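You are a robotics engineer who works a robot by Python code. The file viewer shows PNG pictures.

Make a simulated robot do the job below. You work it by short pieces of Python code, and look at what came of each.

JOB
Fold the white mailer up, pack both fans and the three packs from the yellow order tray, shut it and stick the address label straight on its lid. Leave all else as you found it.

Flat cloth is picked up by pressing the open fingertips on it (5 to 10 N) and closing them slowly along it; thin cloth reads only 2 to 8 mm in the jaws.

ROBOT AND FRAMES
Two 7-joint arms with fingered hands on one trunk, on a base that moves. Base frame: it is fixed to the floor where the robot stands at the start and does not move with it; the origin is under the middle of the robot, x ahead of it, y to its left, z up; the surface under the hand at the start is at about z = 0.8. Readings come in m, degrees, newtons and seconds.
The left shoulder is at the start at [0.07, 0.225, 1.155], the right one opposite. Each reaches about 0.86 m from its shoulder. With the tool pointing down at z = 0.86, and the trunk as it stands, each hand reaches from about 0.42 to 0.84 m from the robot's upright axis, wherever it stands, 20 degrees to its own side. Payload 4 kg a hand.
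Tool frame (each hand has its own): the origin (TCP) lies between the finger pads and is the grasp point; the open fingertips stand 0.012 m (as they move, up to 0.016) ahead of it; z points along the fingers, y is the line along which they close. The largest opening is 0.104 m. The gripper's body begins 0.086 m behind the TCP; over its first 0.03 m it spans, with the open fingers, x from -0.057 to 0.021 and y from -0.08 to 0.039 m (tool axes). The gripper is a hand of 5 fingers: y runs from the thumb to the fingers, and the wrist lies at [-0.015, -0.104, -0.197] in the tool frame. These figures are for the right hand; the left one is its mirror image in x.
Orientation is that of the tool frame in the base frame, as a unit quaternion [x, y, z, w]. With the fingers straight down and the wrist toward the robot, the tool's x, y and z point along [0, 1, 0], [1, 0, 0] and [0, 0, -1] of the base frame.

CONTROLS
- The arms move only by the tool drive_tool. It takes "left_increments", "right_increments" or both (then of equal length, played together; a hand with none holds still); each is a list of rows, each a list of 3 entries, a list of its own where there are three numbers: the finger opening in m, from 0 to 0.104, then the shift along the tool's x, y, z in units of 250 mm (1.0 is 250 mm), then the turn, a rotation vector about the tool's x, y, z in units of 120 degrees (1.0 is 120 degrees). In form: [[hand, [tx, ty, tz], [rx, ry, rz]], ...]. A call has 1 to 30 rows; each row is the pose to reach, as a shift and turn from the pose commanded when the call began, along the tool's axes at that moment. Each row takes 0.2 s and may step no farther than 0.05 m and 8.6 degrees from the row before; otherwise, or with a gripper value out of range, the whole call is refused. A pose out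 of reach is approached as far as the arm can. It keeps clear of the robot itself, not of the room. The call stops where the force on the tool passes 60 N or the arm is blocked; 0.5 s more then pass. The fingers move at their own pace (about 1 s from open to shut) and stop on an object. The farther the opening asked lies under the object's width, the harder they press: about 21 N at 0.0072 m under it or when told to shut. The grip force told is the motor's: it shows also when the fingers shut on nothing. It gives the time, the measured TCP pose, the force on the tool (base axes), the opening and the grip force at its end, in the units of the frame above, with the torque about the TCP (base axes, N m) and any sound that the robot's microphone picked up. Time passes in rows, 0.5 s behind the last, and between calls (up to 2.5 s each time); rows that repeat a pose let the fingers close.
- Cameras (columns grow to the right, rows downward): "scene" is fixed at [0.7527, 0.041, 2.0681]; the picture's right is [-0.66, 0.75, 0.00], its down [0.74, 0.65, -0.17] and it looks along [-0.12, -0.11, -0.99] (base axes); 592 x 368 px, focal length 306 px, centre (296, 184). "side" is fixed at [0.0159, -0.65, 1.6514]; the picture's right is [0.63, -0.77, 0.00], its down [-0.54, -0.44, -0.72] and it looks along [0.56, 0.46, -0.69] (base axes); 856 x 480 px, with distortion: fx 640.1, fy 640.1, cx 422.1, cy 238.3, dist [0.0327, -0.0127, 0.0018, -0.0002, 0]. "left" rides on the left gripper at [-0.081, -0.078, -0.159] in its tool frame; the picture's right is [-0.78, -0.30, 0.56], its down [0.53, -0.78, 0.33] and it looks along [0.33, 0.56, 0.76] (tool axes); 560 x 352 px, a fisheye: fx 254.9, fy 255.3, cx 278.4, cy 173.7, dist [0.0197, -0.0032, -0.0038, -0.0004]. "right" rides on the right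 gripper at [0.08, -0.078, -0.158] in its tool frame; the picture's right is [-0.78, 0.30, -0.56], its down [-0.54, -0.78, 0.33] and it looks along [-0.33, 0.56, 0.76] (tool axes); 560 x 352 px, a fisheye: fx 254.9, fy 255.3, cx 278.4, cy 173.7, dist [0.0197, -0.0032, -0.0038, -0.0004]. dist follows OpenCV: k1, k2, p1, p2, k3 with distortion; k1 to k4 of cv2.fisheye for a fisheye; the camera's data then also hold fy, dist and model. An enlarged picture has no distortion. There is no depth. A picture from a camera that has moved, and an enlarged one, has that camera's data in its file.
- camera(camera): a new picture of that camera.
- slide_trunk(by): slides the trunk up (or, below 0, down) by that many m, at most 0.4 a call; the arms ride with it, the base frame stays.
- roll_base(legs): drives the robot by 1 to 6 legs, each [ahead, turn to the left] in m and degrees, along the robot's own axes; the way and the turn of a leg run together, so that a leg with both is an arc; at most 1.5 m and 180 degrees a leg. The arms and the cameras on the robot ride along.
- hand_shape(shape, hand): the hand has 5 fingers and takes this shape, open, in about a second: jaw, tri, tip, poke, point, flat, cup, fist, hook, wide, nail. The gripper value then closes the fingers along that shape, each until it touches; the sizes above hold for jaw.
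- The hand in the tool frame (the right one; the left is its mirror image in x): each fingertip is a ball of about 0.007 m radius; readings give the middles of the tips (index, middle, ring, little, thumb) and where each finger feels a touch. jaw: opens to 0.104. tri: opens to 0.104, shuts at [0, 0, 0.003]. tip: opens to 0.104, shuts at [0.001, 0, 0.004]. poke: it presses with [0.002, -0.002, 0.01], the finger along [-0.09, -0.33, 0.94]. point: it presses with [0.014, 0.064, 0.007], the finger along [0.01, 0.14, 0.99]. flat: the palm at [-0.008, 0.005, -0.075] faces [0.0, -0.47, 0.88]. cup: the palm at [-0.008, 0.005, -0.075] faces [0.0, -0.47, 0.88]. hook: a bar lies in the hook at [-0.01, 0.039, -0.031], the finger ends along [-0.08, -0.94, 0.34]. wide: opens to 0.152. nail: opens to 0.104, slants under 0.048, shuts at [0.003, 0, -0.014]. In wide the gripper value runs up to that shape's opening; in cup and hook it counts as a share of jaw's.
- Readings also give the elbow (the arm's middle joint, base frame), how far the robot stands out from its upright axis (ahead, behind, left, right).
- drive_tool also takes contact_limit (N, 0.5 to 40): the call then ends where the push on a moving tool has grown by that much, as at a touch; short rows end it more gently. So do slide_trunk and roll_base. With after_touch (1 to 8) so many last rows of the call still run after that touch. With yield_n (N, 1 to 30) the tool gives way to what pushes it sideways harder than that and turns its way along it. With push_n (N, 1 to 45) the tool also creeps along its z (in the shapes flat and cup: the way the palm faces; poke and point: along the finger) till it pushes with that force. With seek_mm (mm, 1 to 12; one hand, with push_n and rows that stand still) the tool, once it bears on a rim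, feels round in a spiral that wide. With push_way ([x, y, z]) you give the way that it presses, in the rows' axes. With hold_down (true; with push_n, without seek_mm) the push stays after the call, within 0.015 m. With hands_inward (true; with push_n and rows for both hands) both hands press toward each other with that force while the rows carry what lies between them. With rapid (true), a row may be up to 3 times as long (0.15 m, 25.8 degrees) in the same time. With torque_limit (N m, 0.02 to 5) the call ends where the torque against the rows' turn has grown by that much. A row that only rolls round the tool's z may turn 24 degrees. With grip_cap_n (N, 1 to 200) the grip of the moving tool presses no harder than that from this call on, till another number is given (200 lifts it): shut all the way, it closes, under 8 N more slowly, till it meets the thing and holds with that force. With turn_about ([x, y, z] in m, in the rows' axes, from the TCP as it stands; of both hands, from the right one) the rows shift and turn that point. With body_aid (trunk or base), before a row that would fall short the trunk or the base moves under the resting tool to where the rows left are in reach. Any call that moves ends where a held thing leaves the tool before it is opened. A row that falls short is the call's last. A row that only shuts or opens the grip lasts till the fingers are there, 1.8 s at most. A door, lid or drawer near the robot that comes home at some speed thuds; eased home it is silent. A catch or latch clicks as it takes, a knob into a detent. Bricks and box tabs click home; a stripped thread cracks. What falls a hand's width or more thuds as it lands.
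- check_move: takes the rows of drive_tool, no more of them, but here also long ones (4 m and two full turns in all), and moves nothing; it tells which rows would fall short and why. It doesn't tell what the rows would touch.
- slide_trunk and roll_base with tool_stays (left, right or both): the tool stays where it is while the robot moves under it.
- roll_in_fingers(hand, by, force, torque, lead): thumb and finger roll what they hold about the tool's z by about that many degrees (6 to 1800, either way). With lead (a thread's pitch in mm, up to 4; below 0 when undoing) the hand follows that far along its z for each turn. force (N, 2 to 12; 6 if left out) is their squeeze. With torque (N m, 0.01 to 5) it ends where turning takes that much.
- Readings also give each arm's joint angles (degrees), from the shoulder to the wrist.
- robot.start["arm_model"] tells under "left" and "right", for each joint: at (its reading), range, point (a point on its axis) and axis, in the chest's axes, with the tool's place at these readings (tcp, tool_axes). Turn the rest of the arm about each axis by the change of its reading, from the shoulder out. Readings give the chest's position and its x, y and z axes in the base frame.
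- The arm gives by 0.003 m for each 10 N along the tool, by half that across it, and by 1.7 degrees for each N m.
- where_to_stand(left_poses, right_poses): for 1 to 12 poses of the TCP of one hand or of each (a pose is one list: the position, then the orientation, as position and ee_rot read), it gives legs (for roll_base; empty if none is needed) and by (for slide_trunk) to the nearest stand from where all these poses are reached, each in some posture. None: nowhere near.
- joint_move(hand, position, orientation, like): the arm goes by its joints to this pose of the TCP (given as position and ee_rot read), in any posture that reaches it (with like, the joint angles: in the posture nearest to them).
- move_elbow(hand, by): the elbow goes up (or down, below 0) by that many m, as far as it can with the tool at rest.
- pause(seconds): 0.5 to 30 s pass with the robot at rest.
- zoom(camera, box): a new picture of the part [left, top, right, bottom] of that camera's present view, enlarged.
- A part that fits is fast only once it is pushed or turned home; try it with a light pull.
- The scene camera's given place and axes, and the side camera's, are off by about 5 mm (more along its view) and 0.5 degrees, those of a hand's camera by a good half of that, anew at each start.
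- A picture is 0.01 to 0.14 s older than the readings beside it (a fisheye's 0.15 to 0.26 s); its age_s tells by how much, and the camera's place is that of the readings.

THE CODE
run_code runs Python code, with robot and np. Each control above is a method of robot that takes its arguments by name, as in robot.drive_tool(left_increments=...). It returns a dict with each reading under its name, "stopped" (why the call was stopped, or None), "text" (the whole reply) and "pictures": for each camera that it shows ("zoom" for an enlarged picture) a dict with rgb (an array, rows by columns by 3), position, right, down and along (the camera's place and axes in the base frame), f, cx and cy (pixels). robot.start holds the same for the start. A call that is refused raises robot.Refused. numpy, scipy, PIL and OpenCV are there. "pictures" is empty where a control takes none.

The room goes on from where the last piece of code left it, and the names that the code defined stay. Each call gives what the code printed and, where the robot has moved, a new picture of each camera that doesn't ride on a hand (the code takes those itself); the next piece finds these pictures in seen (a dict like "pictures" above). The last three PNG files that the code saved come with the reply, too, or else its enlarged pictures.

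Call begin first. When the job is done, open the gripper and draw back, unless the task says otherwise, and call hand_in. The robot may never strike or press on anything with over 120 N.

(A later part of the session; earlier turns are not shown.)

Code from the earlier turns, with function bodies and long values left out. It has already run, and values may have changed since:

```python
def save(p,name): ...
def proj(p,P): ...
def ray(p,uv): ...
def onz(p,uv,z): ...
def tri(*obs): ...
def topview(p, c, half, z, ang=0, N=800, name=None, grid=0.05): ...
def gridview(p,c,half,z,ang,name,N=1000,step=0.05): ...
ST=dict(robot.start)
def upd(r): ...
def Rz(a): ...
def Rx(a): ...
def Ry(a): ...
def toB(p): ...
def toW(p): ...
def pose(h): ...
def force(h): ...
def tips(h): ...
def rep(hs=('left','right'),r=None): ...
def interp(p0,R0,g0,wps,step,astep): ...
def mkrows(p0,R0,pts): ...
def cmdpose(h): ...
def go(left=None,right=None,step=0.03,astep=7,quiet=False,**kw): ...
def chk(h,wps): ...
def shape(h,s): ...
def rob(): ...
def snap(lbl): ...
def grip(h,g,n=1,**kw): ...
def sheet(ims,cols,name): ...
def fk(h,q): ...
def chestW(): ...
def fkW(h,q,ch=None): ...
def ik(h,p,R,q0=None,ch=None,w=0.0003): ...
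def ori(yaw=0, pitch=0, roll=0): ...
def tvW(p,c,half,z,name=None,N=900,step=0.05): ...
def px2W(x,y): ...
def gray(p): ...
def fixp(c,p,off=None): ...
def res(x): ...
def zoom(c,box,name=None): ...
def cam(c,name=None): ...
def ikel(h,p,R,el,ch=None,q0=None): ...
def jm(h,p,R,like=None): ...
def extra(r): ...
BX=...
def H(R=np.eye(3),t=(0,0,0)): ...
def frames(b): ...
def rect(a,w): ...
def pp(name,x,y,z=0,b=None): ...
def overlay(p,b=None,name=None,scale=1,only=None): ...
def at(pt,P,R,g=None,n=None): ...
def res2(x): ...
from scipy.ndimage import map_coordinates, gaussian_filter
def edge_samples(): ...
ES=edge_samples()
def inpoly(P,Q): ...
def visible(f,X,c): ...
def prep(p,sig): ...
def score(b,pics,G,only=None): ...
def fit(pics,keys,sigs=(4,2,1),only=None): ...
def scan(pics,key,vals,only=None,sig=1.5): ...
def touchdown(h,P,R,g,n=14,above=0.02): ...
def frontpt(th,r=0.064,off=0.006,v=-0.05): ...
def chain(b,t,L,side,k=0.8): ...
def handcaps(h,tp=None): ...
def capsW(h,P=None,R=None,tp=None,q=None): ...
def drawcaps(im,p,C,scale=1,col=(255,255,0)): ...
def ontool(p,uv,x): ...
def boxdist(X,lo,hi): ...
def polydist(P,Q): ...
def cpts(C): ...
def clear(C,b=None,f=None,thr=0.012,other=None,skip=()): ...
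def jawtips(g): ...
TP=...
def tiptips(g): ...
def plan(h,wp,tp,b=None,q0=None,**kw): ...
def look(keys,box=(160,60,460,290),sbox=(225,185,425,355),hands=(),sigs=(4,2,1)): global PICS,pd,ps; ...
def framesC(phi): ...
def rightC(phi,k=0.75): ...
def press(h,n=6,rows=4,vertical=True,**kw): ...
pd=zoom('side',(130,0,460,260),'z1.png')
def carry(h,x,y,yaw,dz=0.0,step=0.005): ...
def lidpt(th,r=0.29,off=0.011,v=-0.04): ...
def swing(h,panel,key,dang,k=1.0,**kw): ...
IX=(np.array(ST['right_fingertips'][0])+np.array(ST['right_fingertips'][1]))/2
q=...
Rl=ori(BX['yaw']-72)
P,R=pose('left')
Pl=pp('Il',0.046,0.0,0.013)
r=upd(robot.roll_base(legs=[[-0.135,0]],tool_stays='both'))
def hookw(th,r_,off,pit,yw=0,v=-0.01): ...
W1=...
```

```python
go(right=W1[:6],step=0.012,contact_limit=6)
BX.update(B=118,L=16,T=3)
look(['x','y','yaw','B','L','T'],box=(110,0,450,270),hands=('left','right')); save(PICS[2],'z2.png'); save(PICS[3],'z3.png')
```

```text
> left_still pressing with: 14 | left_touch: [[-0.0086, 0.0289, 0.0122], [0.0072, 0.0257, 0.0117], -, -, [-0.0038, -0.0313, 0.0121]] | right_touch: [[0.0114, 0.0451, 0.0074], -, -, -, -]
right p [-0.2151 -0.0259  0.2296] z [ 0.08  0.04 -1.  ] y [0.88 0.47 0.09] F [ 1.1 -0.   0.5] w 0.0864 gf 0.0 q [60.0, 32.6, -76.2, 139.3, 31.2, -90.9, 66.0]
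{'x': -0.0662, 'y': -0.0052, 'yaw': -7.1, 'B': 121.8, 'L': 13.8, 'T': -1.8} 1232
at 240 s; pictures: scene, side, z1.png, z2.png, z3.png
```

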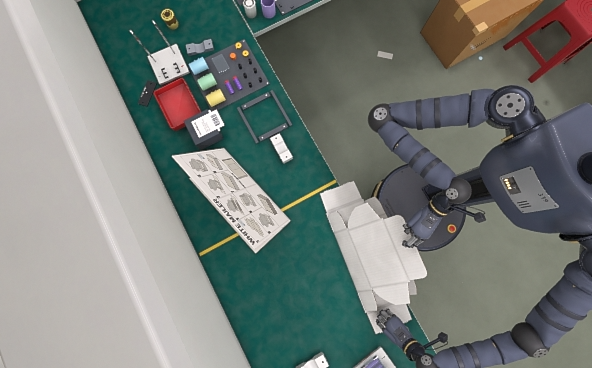

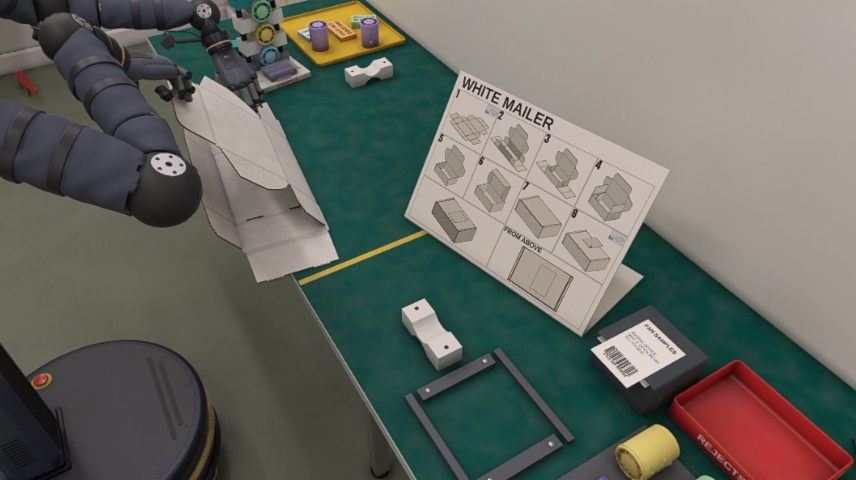

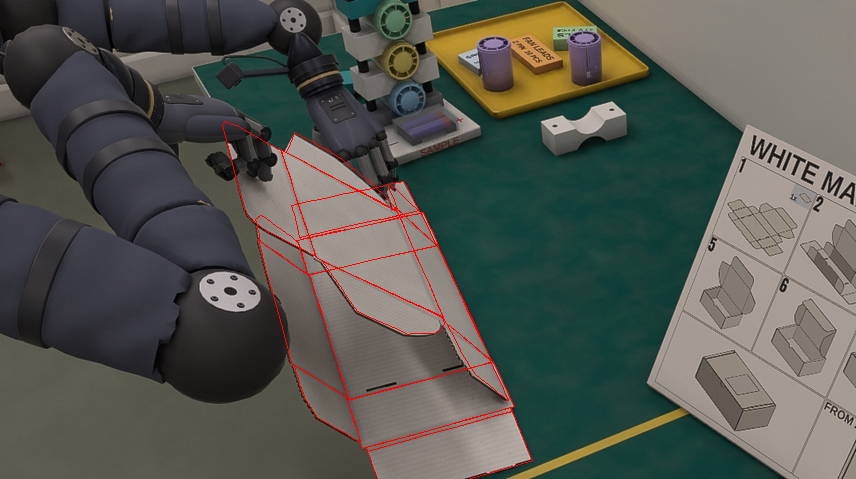

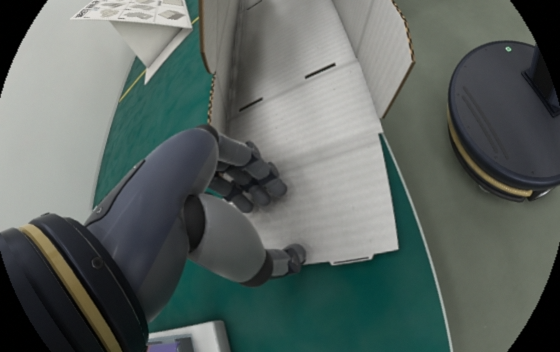

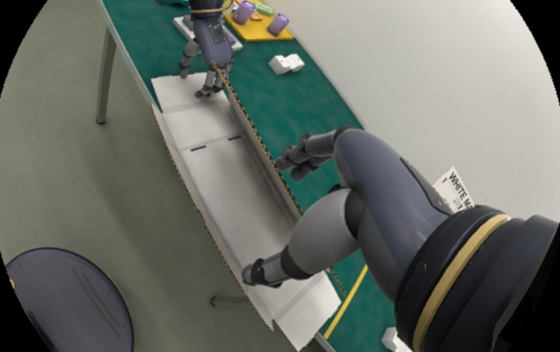

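```python
go(right=W1[4::-1],step=0.015)
r=upd(robot.pause(seconds=2)); print(extra(r))
BX.update(B=88,L=3,T=0)
look(['B','L','T'],box=(110,0,450,270),hands=('left','right')); save(PICS[2],'z2.png')
r=upd(robot.pause(seconds=20)); look(['B','L','T','F'],box=(110,0,450,270),hands=('left','right'))
```

```text
> left_still pressing with: 14 | left_touch: [[-0.0104, 0.0284, 0.0119], -, -, -, [-0.0035, -0.0321, 0.0116]] | right_touch: [-, -, [-0.0266, 0.0062, -0.0298], -, -]
right p [ 0.0191 -0.0248  0.2861] z [ 0.3  -0.04 -0.95] y [ 0.95 -0.1   0.3 ] F [ 0.1 -0.9 -0.1] w 0.0861 gf 0.0 q [69.4, 16.7, -71.1, 99.8, 17.6, -94.1, 73.6]
left_mean force: [-0.72, 0.04, 13.91] | left_still pressing with: 14 | left_touch: [[-0.0084, 0.0277, 0.0121], -, -, -, [-0.0037, -0.0317, 0.0128]] | right_mean force: [0.03, 0.03, 0.74] | right_touch: [-, -, [-0.0269, 0.0067, -0.0302], -, -]
{'B': 83.0, 'L': 0.3, 'T': -0.5} 1358
{'B': 83.0, 'L': 0.3, 'T': -0.3, 'F': 54.8} 1360
at 266 s; pictures: scene, side, z2.png, z1.png
```

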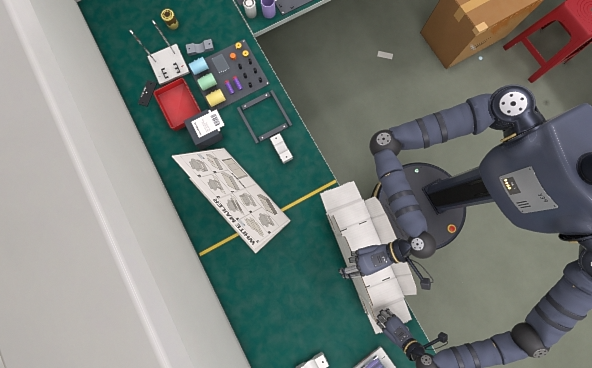

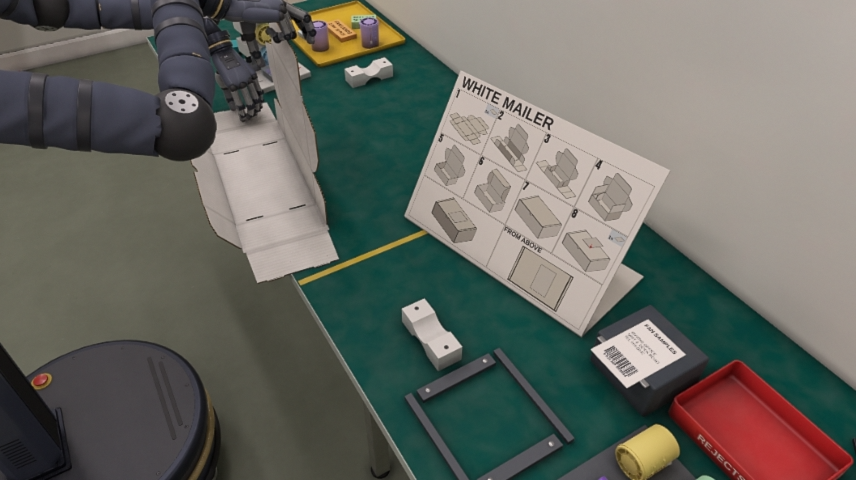

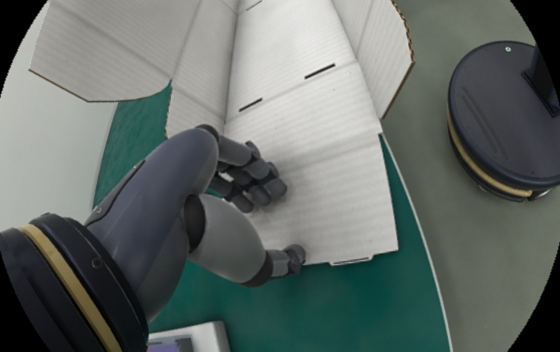

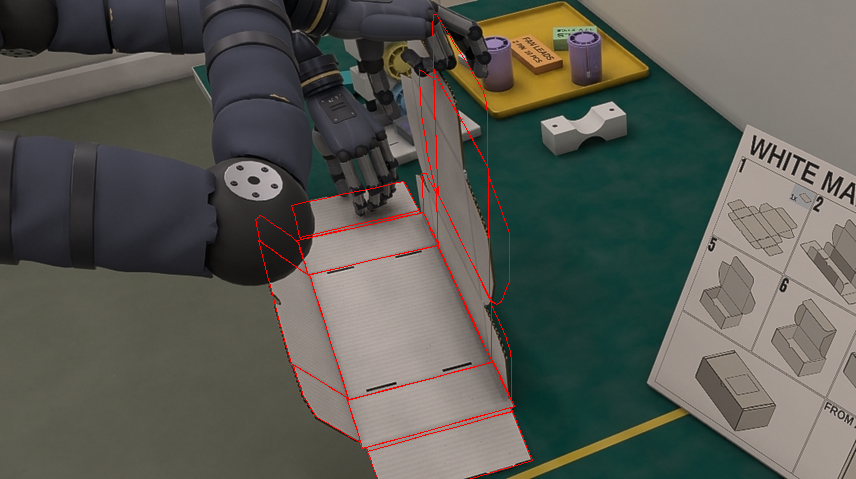

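```python
P,R=pose('right'); go(right=[(P+[0.0,0,0.05],R,None),((-0.12,-0.2,0.33),ori(30,5),None)],step=0.015)
r=upd(robot.pause(seconds=1))
look(None,box=(110,0,450,270),hands=('left','right'))
def scan2(pics,k1,v1,k2,v2,only=None,sig=1.5):
    G=[prep(p,sig) for p in pics]; best=max((score({**BX,k1:a,k2:b},pics,G,only),a,b) for a in v1 for b in v2); BX[k1],BX[k2]=float(best[1]),float(best[2]); print(k1,k2,best)
LID=['B','L','T','wl','wr','eBl','eBr']
scan2(PICS,'B',np.arange(80,102,2.),'L',np.arange(-4,12,2.),only=LID); fit(PICS,['B','L','T'],sigs=(1.5,1)); overlay(pd,name='z1.png'); overlay(PICS[3],name='z2.png',scale=2)
```

```text
> left_still pressing with: 14 | left_touch: [[-0.0092, 0.0293, 0.0124], [0.0072, 0.0263, 0.0123], -, -, [-0.0043, -0.0309, 0.012]]
right p [-0.1194 -0.2007  0.3286] z [ 0.08  0.05 -1.  ] y [0.86 0.49 0.09] F [ 0.9 -0.2 -0.7] w 0.0861 gf 0.1 q [62.8, 62.8, -49.6, 127.9, 69.2, -73.1, 30.1]
B L (np.float64(700.2505492973071), np.float64(84.0), np.float64(0.0))
{'B': 83.4, 'L': 0.0, 'T': 0.3} 1575
at 272 s; pictures: scene, side, z1.png, z2.png
```

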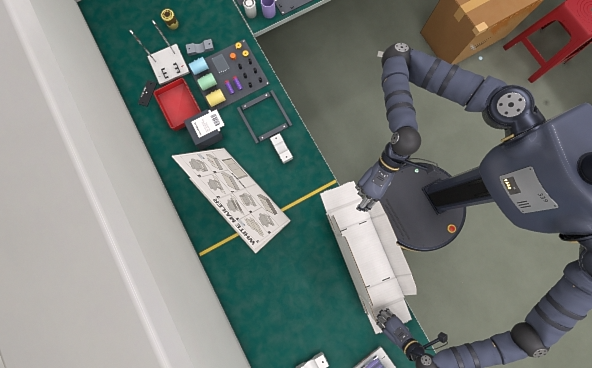

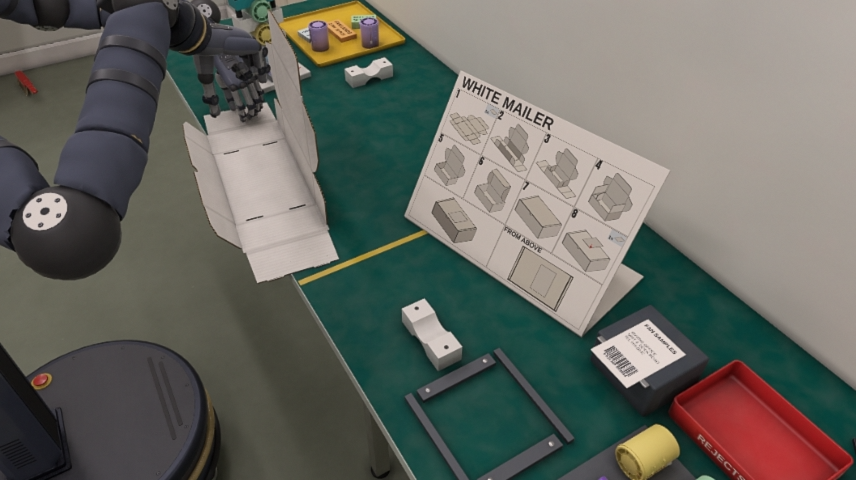

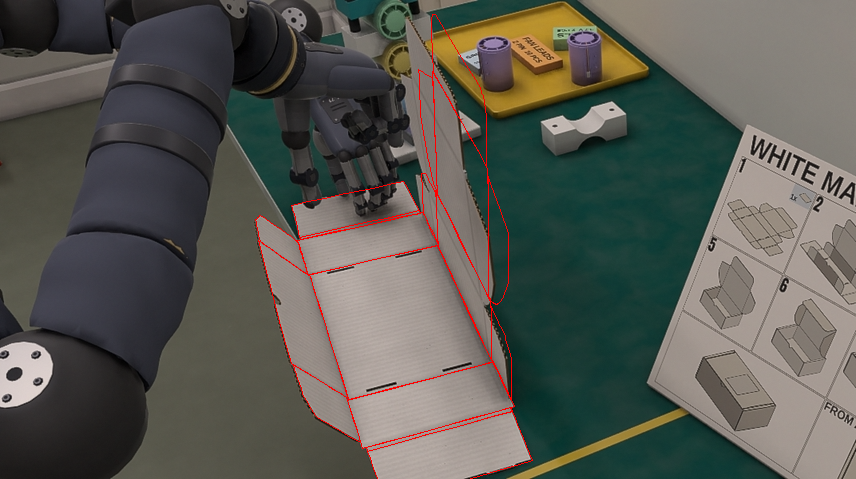

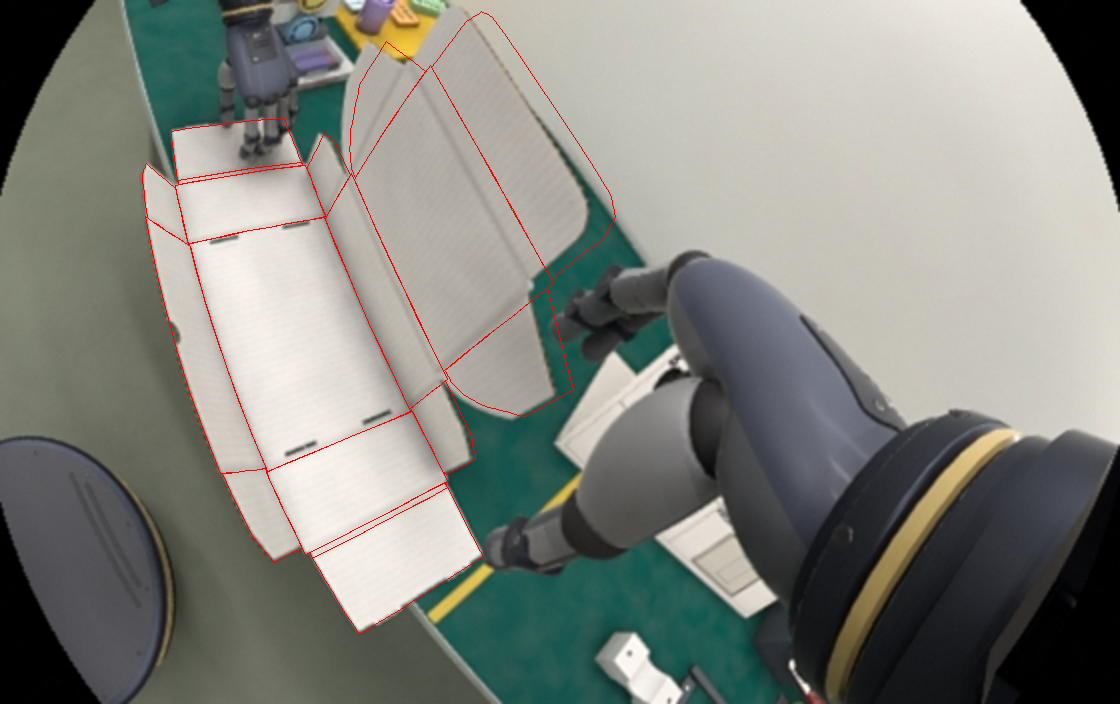

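```python
def score(b,pics,G,only=None):
    f=frames(b); ks=[k for k in ES if not only or k in only]
    X=np.concatenate([ES[k][:,:2]@f[k][:3,:2].T+f[k][:3,3] for k in ks]); D=np.concatenate([ES[k][:,2:]@f[k][:3,:2].T for k in ks]); s=0
    Nn=np.concatenate([np.tile(f[k][:3,2],(len(ES[k]),1)) for k in ks])
    for p,(gx,gy) in zip(pics,G):
        c0_=toW(p['position']); V=X-c0_; V/=np.linalg.norm(V,axis=1,keepdims=True); wt=np.clip(np.abs((V*Nn).sum(1))/0.3,0.15,1)
        uv=proj(p,toB(X)); d=proj(p,toB(X+D*0.001))-uv; d/=np.linalg.norm(d,axis=1,keepdims=True)+1e-9
        co=[uv[:,1]-.5,uv[:,0]-.5]; a=map_coordinates(gx,co,order=1); c=map_coordinates(gy,co,order=1)
        gn=np.abs(-a*d[:,1]+c*d[:,0]); gt=np.abs(a*d[:,0]+c*d[:,1])
        s+=(np.tanh(np.maximum(gn-gt,0)/0.15)*visible(f,X,c0_)*wt).sum()
    return s
scan2(PICS[2:],'B',np.arange(80,102,2.),'L',np.arange(-4,12,2.),only=LID); fit(PICS[2:],['B','L','T'],sigs=(1.5,1)); overlay(pd,name='z1.png'); overlay(PICS[3],name='z2.png',scale=2)
```

```text
B L (np.float64(194.46260575587954), np.float64(90.0), np.float64(-2.0))
{'B': 89.2, 'L': -1.6, 'T': 2.1} 542
at 272 s; pictures: z1.png, z2.png
```

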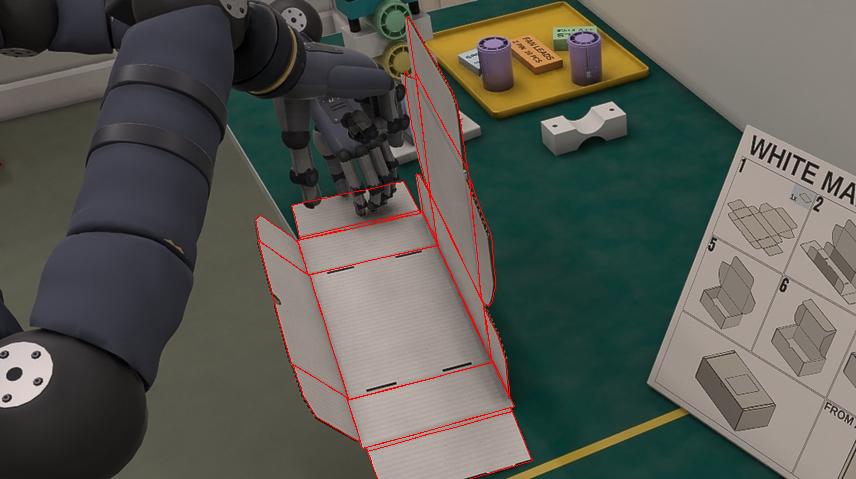

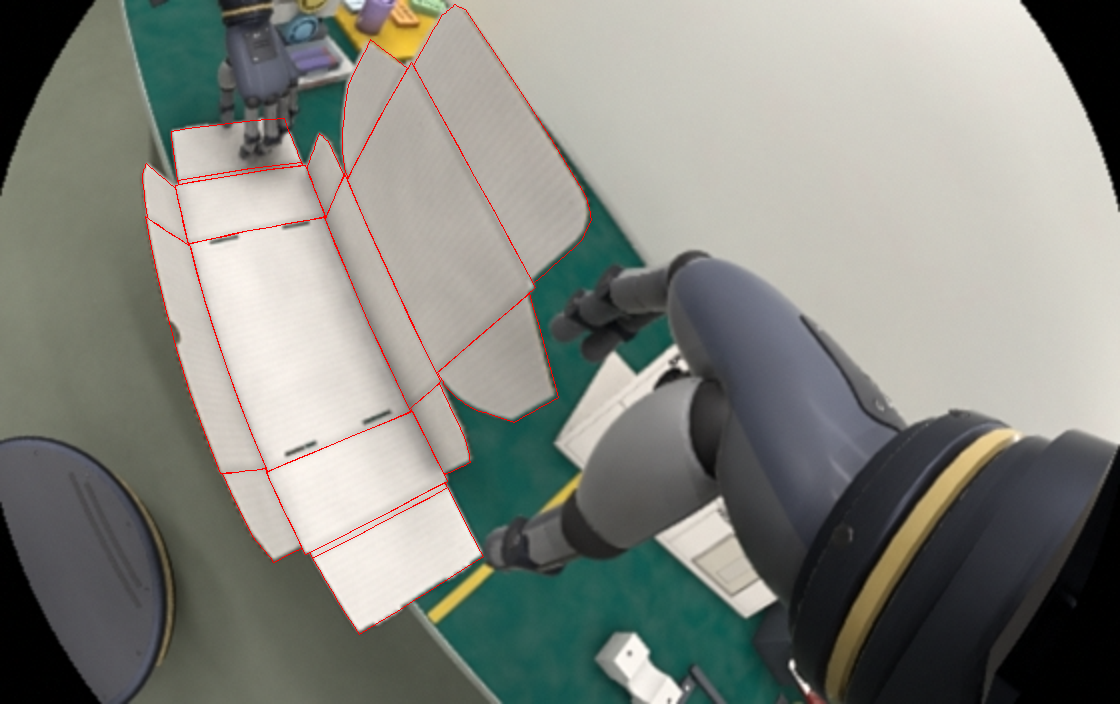

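```python
P,R=pose('left'); go(left=[(P+[0,0,0.03],R,None),((-0.06,0.22,0.13),R,None)],step=0.02)
shape('left','tri'); shape('right','point')
def tritips(g):
    y=g/2+0.007; return np.array([[0.009,y,0.004],[-0.009,y,0.004],[-0.023,-0.009,-0.052],[-0.036,-0.01,-0.058],[0.0,-y,0.002]])
Rl=ori(BX['yaw']-85,0,6); Pl=pp('floor',0.012,0.055,0.013); print(Rl[:,2])
plan('left',(Pl,Rl),tritips(0.06),{**BX,'F':126},skip=('floor','table'),thr=0.04)
PT=np.array([0.014,0.063,-0.001])
def frontw(th,pit,r=0.064,off=0.008,v=-0.035): return at(PT,pp('F',r,-v,-off-0.003,{**BX,'F':th}),ori(BX['yaw']+30,pit))
q=None; Cl=capsW('left',Pl,Rl,tritips(0.06),ik('left',Pl,Rl)[0])
for th,pit,F_ in((40,35,55),(55,35,55),(75,28,75),(95,20,95),(110,15,110),(126,10,126)):
    q=plan('right',frontw(th,pit),TP['point'],{**BX,'F':F_},q0=q,other=Cl,thr=0.02)
```

```text
left p [-0.0619  0.222   0.1263] z [-0. -0. -1.] y [ 0.19 -0.98  0.  ] F [ 0.8 -0.1  0.5] w 0.0392 gf 0.1 q [42.1, 45.6, -42.8, 85.8, 88.6, -73.9, -57.0]
[ 0.1045 -0.0038 -0.9945]
left [-0.047  0.048  0.016] q [ 42.  21. -55.  70.  76. -62. -66.]  {'th-F': 17, 'palm-L': 22, 'f0-F': 23, 'th-eFl': 23, 'f3-B': 26, 'f3-L': 26, 'palm-F': 27, 'th-Sl': 27, 'palm-B': 31, 'f2-B': 38, 'f2-L': 40}
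right [-0.249 -0.056 -0.001] q [ 21.  41. -97. 111. -62. -62. 104.]  {'f0-F': 13}
right [-0.238 -0.057  0.012] q [ 22.  42. -96. 113. -60. -62. 102.]  {'f0-F': -3, 'f3-F': 17, 'f3-eFr': 20}
right [-0.224 -0.061  0.032] q [ 28.  43. -95. 120. -44. -61.  93.]  {'f0-F': 1}
right [-0.206 -0.065  0.045] q [ 36.  44. -94. 123. -25. -62.  84.]  {'f0-F': 1}
right [-0.19  -0.068  0.05 ] q [ 41.  43. -93. 123. -13. -62.  80.]  {'f0-F': 1}
right [-0.174 -0.07   0.049] q [ 45.  42. -92. 120.  -2. -62.  76.]  {'f0-F': 1}
at 276 s; pictures: scene, side
```

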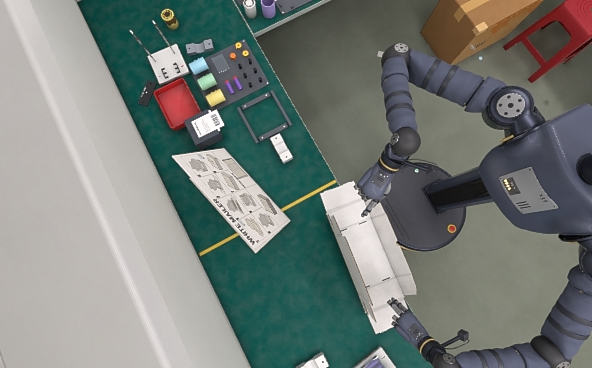

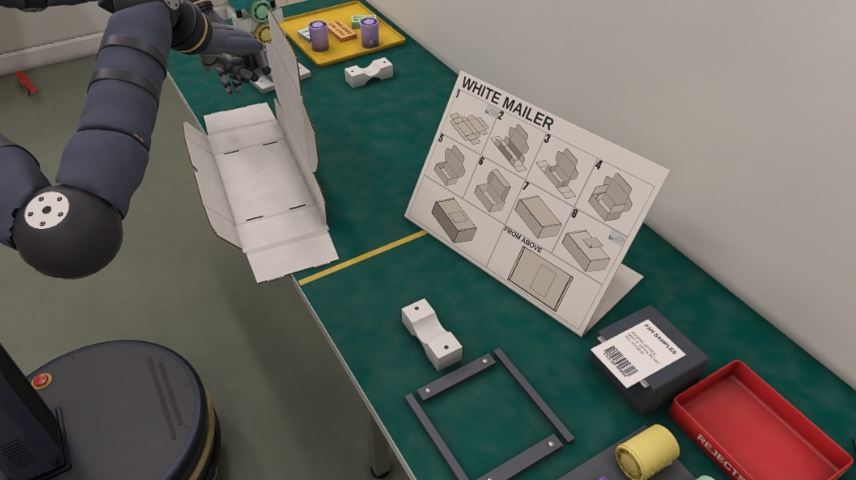

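```python
go(left=[(Pl+[0,0,0.11],Rl,0.06)],right=[((-0.2,-0.22,0.2),ori(40,15),None),((-0.27,-0.12,0.06),ori(30,30),None)],step=0.025)
look(['x','y','yaw'],box=(110,0,450,270),hands=('left',),sigs=(2,1))
Pl=pp('floor',0.012,0.055,0.013)
touchdown('left',Pl,Rl,0.06,15)
PT=np.array(ST['right_fingertips'][0]); print(PT)
go(right=[frontw(38,35,v=0.022,r=0.07)],step=0.015)
go(right=[frontw(t,p,v=0.022) for t,p in((55,35),(70,30),(85,24),(100,19),(112,15),(124,10))],step=0.007)
BX['F']=120
look(['F'],box=(110,0,450,270),hands=('left','right')); save(PICS[2],'z2.png')
```

```text
left p [-0.0472  0.0466  0.1277] z [ 0.1  -0.   -0.99] y [-0.03 -1.    0.  ] F [-0.  -0.2 -1.1] w 0.0596 gf 0.1 q [49.7, 25.9, -53.0, 83.3, 77.4, -71.3, -53.5]
right p [-0.2715 -0.1189  0.0608] z [ 0.43  0.25 -0.87] y [0.75 0.44 0.5 ] F [-0.3 -0.6  1.1] w 0.096 gf 0.1 q [-9.0, 56.0, -57.5, 129.3, -51.9, -35.2, 82.7]
{'x': -0.0657, 'y': -0.0029, 'yaw': -7.1} 1002
 press left_mean force: [-0.71, 1.21, 13.2] | left_still pressing with: 15 | left_touch: [[-0.0135, 0.038, 0.0122], -, -, -, [-0.004, -0.0432, 0.011]] | right_mean force: [0.0, -0.05, -0.2] None
left p [-0.0487  0.0494  0.0153] z [ 0.1  -0.02 -0.99] y [-0.04 -1.    0.02] F [-2.   1.  16.4] w 0.0597 gf 0.0 q [42.3, 21.4, -54.1, 69.1, 76.9, -62.1, -68.2]
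[0.0132 0.062  0.0006]
  > left_still pressing with: 15 | left_touch: [[-0.0129, 0.038, 0.0117], -, -, -, [-0.003, -0.0405, 0.0122]]
right p [-0.2468  0.0051  0.003 ] z [ 0.53  0.22 -0.82] y [0.75 0.32 0.58] F [-0.3 -0.  -0.6] w 0.096 gf 0.0 q [-6.9, 25.6, -62.7, 107.3, -67.4, -41.6, 82.6]
  > left_still pressing with: 15 | left_touch: [[-0.0123, 0.0381, 0.0125], -, -, -, [-0.0033, -0.04, 0.012]] | right_touch: [[0.0111, 0.0712, 0.0044], -, -, -, -]
right p [-0.1701 -0.0094  0.0526] z [ 0.16  0.07 -0.98] y [0.9  0.39 0.17] F [-4.1  1.2  0. ] w 0.0001 gf 0.0 q [17.3, 24.3, -59.9, 115.2, -4.2, -66.5, 45.3]
{'F': 120.4} 979
at 291 s; pictures: scene, side, z1.png, z2.png
```

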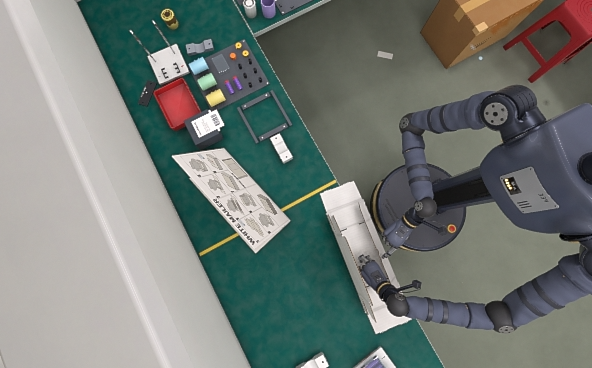

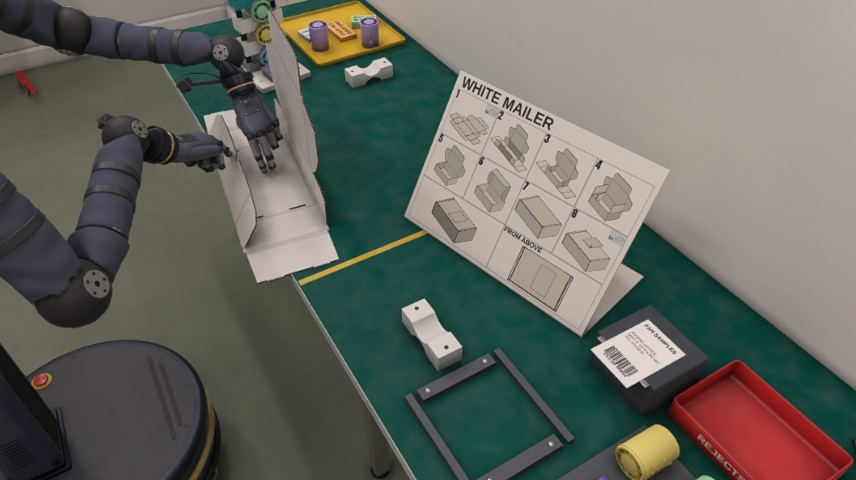

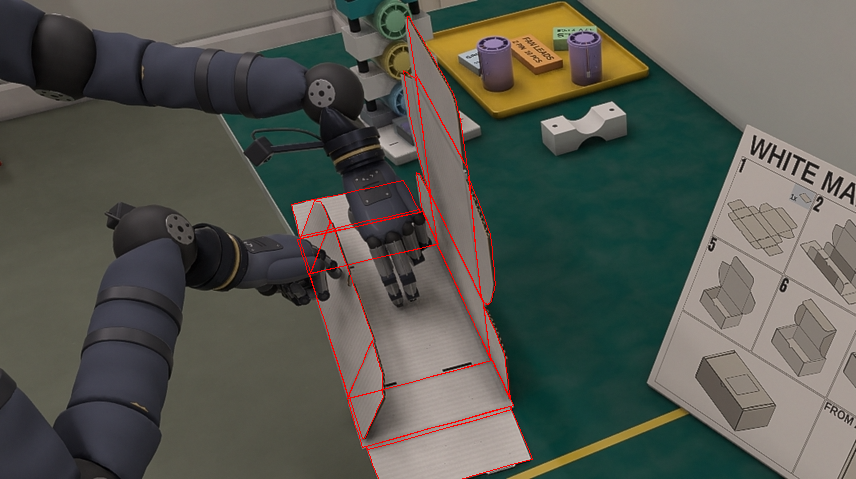

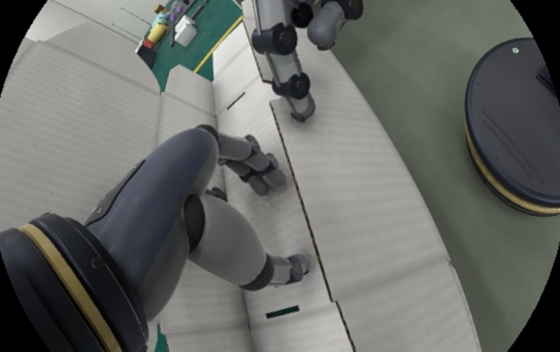

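```python
go(right=[frontw(127,10,v=0.022)],step=0.005)
go(right=[frontw(t,p,v=0.022) for t,p in((110,15),(95,20),(80,24),(65,28))],step=0.012)
P,R=pose('right'); go(right=[(P+[-0.01,-0.06,0.08],R,None)],step=0.02)
BX['F']=88
look(['F','x','y','yaw'],box=(110,0,450,270),hands=('left','right')); save(PICS[2],'z2.png')
```

```text
> left_still pressing with: 15 | left_touch: [[-0.013, 0.0378, 0.0125], -, -, -, [-0.0028, -0.0399, 0.0127]] | right_touch: [[0.0108, 0.0701, 0.0048], -, -, -, -]
right p [-0.165  -0.0109  0.0515] z [ 0.16  0.06 -0.99] y [0.91 0.39 0.17] F [-3.6  2.2  1.7] w 0.0001 gf 0.1 q [18.3, 24.3, -60.4, 114.6, -3.9, -66.5, 45.9]
  > left_still pressing with: 15 | left_touch: [[-0.013, 0.038, 0.0113], -, -, -, [-0.0028, -0.0405, 0.0112]]
right p [-0.2263  0.0002  0.0269] z [ 0.43  0.18 -0.88] y [0.82 0.34 0.47] F [-0.  -1.1 -0.1] w 0.0962 gf 0.1 q [-0.5, 26.6, -63.0, 114.3, -44.1, -48.6, 65.4]
  > left_still pressing with: 15 | left_touch: [[-0.0136, 0.0378, 0.0123], -, -, -, [-0.0032, -0.0399, 0.0109]]
right p [-0.2365 -0.0607  0.1071] z [ 0.43  0.18 -0.88] y [0.82 0.34 0.47] F [ 0.1 -0.1 -0.3] w 0.0962 gf 0.0 q [-0.6, 39.7, -59.5, 133.9, -33.4, -55.3, 59.6]
{'F': 84.1, 'x': -0.0671, 'y': -0.0075, 'yaw': -6.9} 975
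at 295 s; pictures: scene, side, z1.png, z2.png
```

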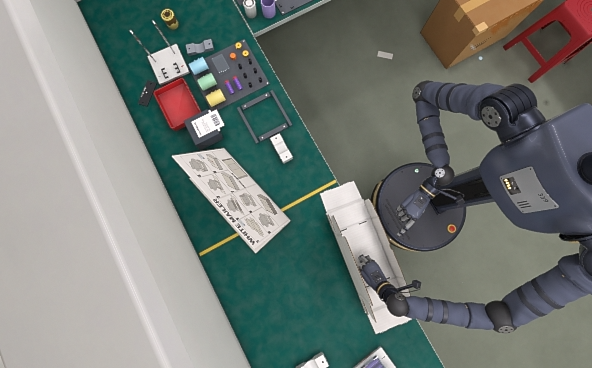

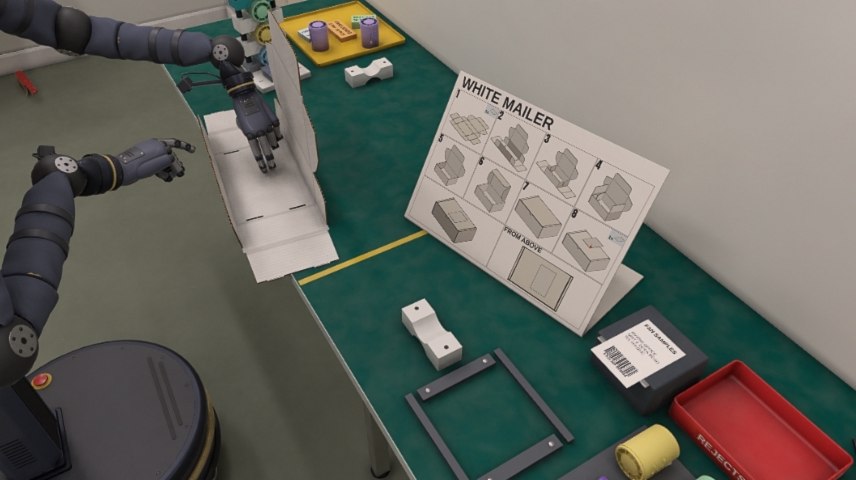

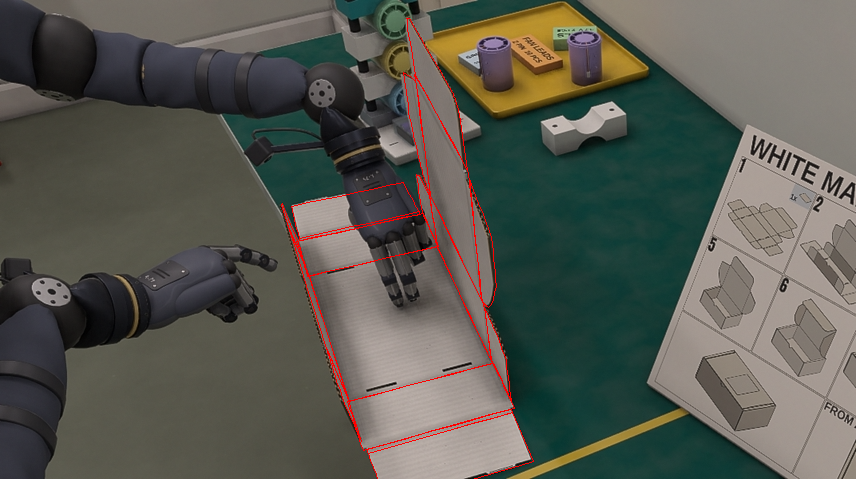

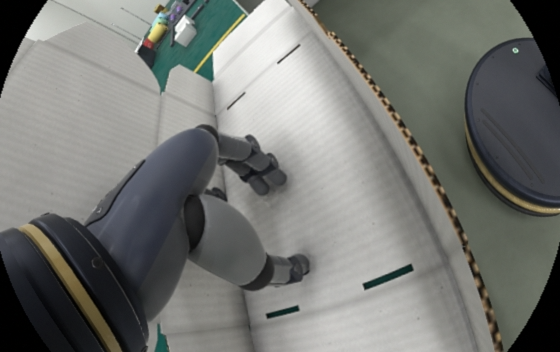

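```python
pl=PICS[2]
def toF(X):
    T=np.linalg.inv(frames(BX)['floor']); return np.array(X)@T[:3,:3].T+T[:3,3]
BX.update(x=-0.0657,y=-0.003,yaw=-7.1)
for uv in ((402,120),(440,192),(468,265),(487,330)): print(toF(toW(onz(pl,uv,0.883))))
for uv in ((388,277),(283,312),(288,54),(236,100)): print('slot',toF(toW(onz(pl,uv,0.803))))
overlay(PICS[3],name='z2.png',scale=2); overlay(pl,name='z3.png',scale=2)
```

```text
[-0.0933  0.0765  0.08  ]
[-0.0919  0.1044  0.08  ]
[-0.0904  0.1271  0.08  ]
[-0.0896  0.147   0.08  ]
slot [-0.0444  0.1175  0.    ]
slot [0.0411 0.1179 0.    ]
slot [-0.0426 -0.1219  0.    ]
slot [ 0.0428 -0.1221  0.    ]
at 295 s; pictures: z2.png, z3.png
```

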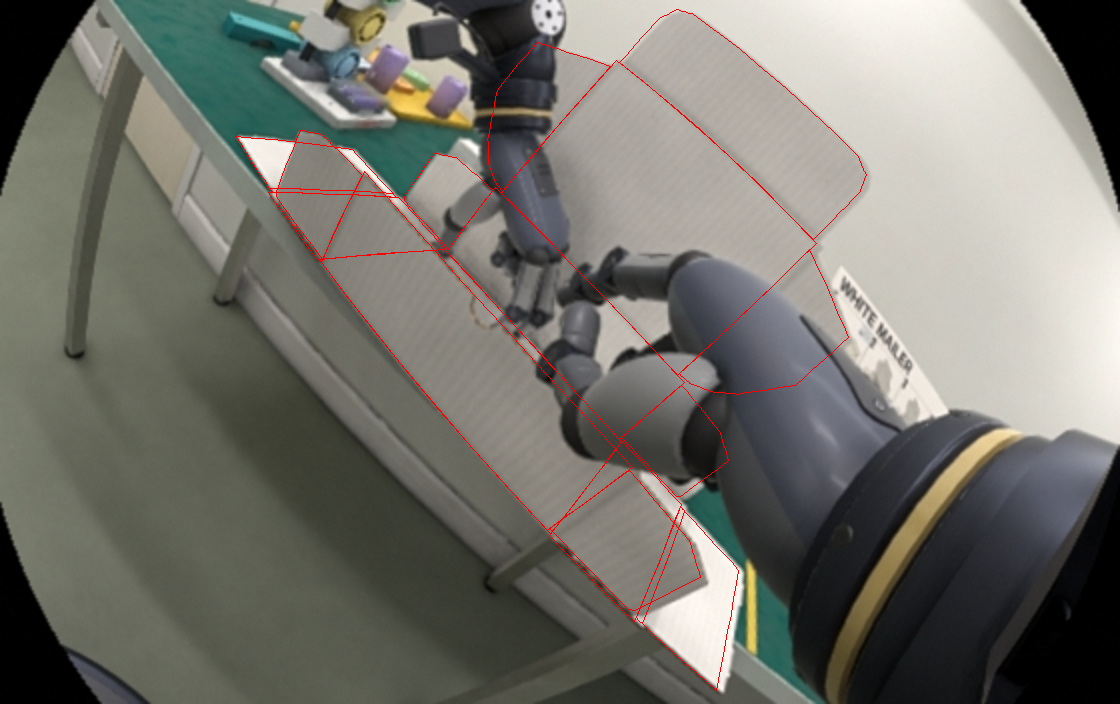

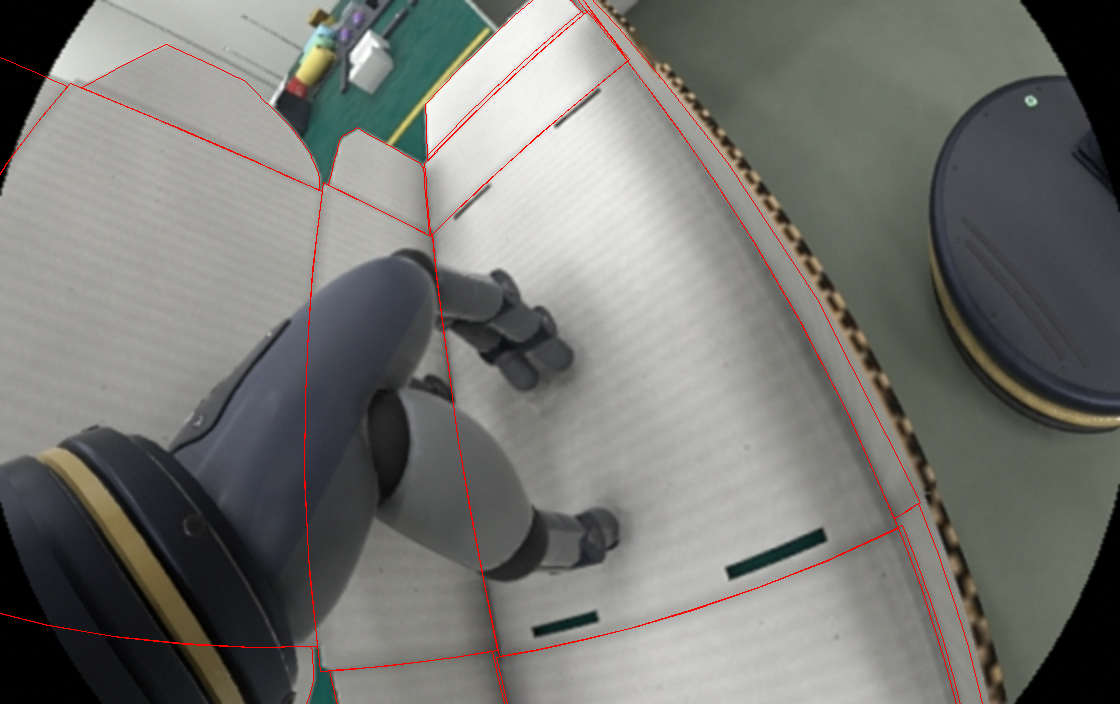

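```python
BX.update(x=-0.0665,y=-0.005,yaw=-6.9)
go(right=[frontw(68,28,v=0.022)],step=0.02,quiet=True)
go(right=[frontw(t,p,v=0.022) for t,p in((85,24),(100,19),(112,15),(124,10),(135,6))],step=0.008)
BX['F']=128; look(['F'],box=(110,0,450,270),hands=('left','right'))
go(right=[frontw(t,p,v=0.022) for t,p in((120,12),(105,17),(90,21),(72,26))],step=0.012,quiet=True)
P,R=pose('right'); go(right=[(P+[-0.01,-0.06,0.08],R,None)],step=0.02,quiet=True)
BX['F']=89
look(['F'],box=(110,0,450,270),hands=('left','right')); overlay(PICS[2],name='z2.png',scale=2)
```

```text
> left_still pressing with: 15 | left_touch: [[-0.0129, 0.0375, 0.0115], -, -, -, [-0.003, -0.0402, 0.0125]] | right_touch: [[0.0108, 0.0692, 0.0051], -, -, -, -]
right p [-0.1608 -0.0135  0.0514] z [ 0.1   0.04 -0.99] y [0.91 0.4  0.1 ] F [-4.9  1.1  1.6] w 0.0001 gf 0.1 q [21.0, 23.9, -59.8, 113.2, 2.1, -69.2, 43.6]
{'F': 129.7} 1010
{'F': 90.7} 1021
at 303 s; pictures: scene, side, z1.png, z2.png
```

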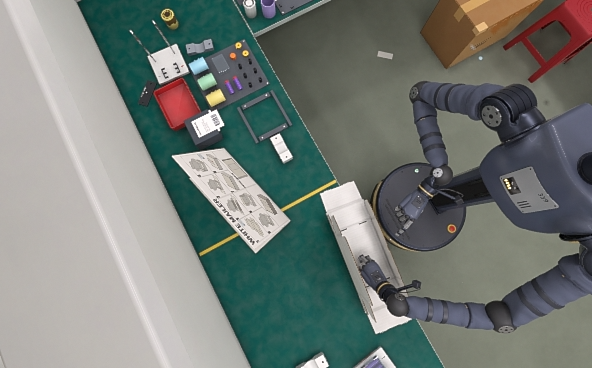

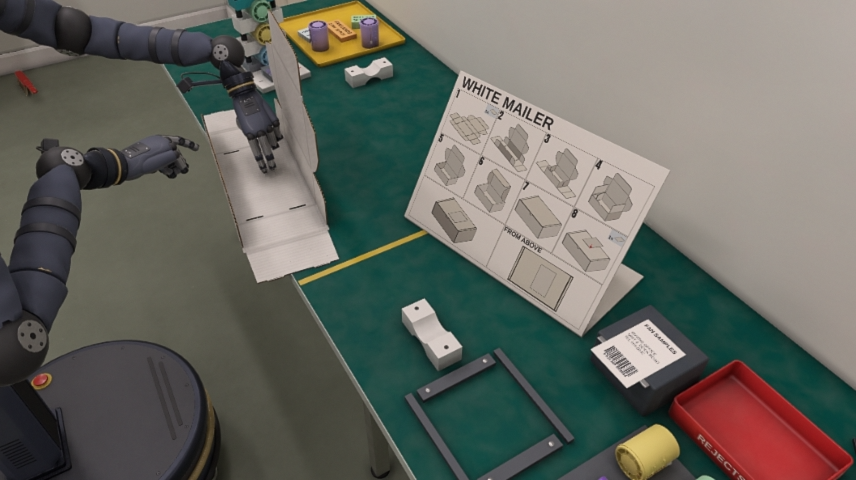

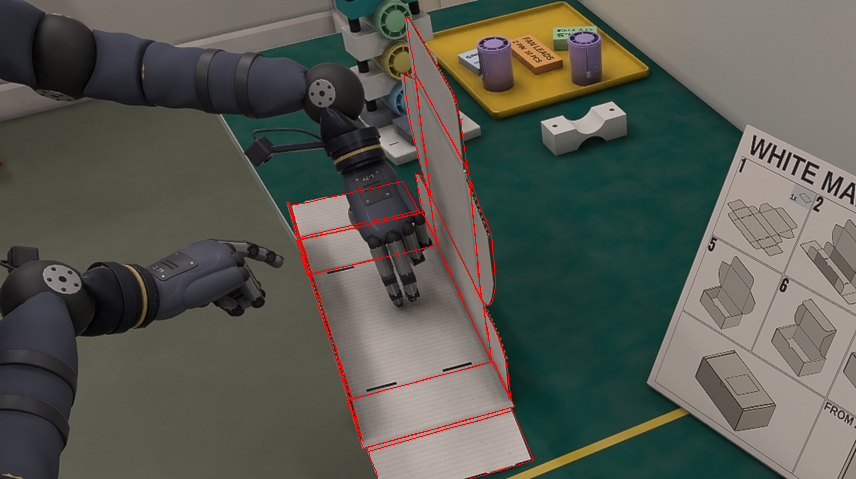

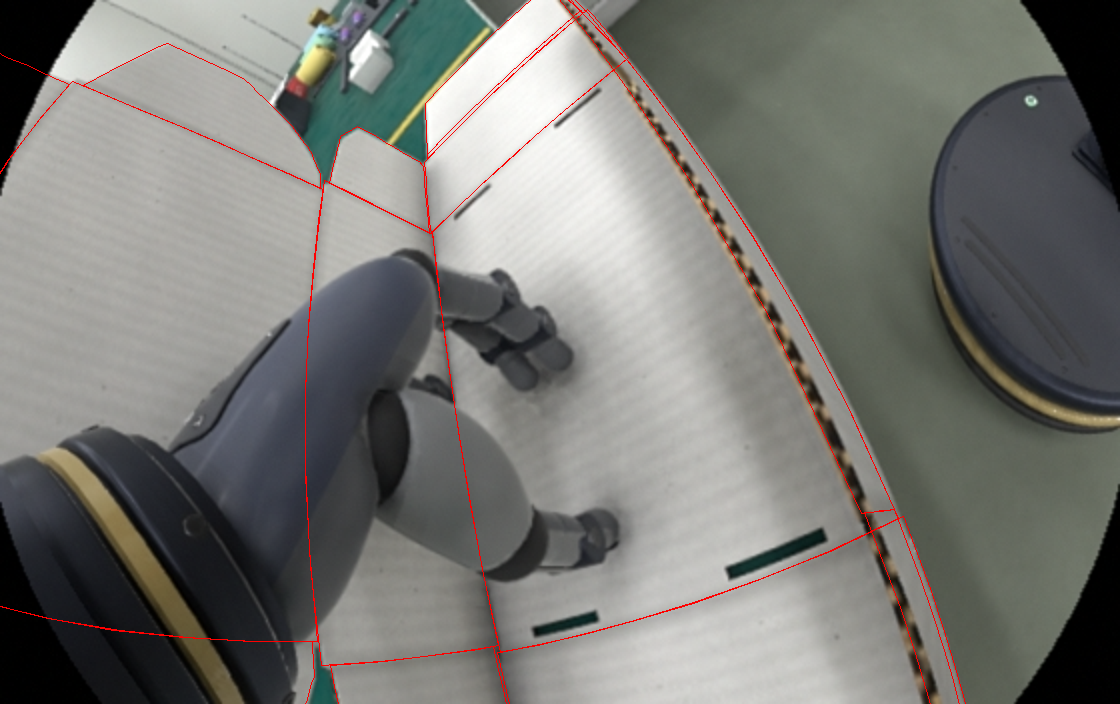

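```python
BX['F']=90
def earpt(name,e,x=0.060,hgt=0.042,off=0.008): return pp(name,x,hgt,-off-0.003,{**BX,name:e})
TI=np.array([0.001,0.047,0.003])
def backw(e,h='right',x=0.060,hgt=0.042,off=0.008,pt=None):
    s=1 if h=='right' else -1
    return at(TI*[s,1,1] if pt is None else pt,earpt('eBr' if s>0 else 'eBl',e,x,hgt,off),ori(BX['yaw']+s*(15-0.0*e),0,s*45))
q=None; Cl=capsW('left')
for e,ee,x,off in((0,0,0.11,0.02),(0,0,0.06,0.02),(0,0,0.06,0.008),(30,30,0.06,0.008),(60,60,0.06,0.008),(90,90,0.06,0.008),(128,128,0.06,0.008)):
    q=plan('right',backw(e,x=x,off=off),tiptips(0.08),{**BX,'eBr':ee},q0=q,other=Cl,thr=0.02)
def frontearw(e,h='right',x=0.060,hgt=0.045,off=0.008):
    s=1 if h=='right' else -1
    return at(PT*[s,1,1],earpt('eFr' if s>0 else 'eFl',e,x,hgt,off),ori(BX['yaw']+s*(30+0.45*max(e,0)),8))
for e in(0,30,60,90,128):
    q=plan('right',frontearw(e),TP['point'],{**BX,'eBr':92,'eFr':e},q0=q,other=Cl,thr=0.02)
```

```text
right [-0.036 -0.258  0.046] q [ 17.  25.   0.  72.  75. -65. -12.]  {}
right [-0.03  -0.208  0.046] q [ 16.  21.  -3.  75.  70. -62.  -7.]  {'f1-eBr': 10, 'f0-eBr': 13}
right [-0.042 -0.207  0.046] q [ 14.  21.  -2.  78.  70. -62.  -6.]  {'f0-eBr': 1, 'f1-eBr': 6}
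right [-0.073 -0.2    0.047] q [  8.  22.  -1.  86.  69. -62.  -4.]  {'f0-eBr': 1, 'f1-eBr': 14}
right [-0.097 -0.18   0.047] q [  4.  21.  -2.  92.  66. -61.  -1.]  {'f0-eBr': 1, 'th-eFr': 14}
right [-0.107 -0.15   0.047] q [  2.  18.  -4.  96.  62. -59.   3.]  {'th-eFr': 0, 'f0-eBr': 1}
right [-0.096 -0.111  0.047] q [  4.  14.  -7.  95.  57. -58.   6.]  {'f0-eBr': 1, 'th-eFr': 6, 'th-F': 10}
right [-0.232 -0.211  0.04 ] q [-26.  24.  -4. 128.  24. -54.  -7.]  {'f0-eFr': 0}
right [-0.19  -0.224  0.04 ] q [-15.  33.  -6. 119.  44. -54. -20.]  {'f0-eFr': 0}
right [-0.15  -0.217  0.04 ] q [ -2.  35. -11. 108.  59. -59. -37.]  {'f0-eFr': 0}
right [-0.119 -0.196  0.04 ] q [ 10.  32. -17.  97.  68. -66. -51.]  {'f0-eFr': 0}
right [-0.102 -0.158  0.04 ] q [ 21.  27. -23.  86.  73. -76. -66.]  {'f0-eFr': 0, 'f1-eBr': 11, 'f2-eBr': 13, 'f3-eBr': 17}
at 303 s; pictures: none, as the robot has not moved
```

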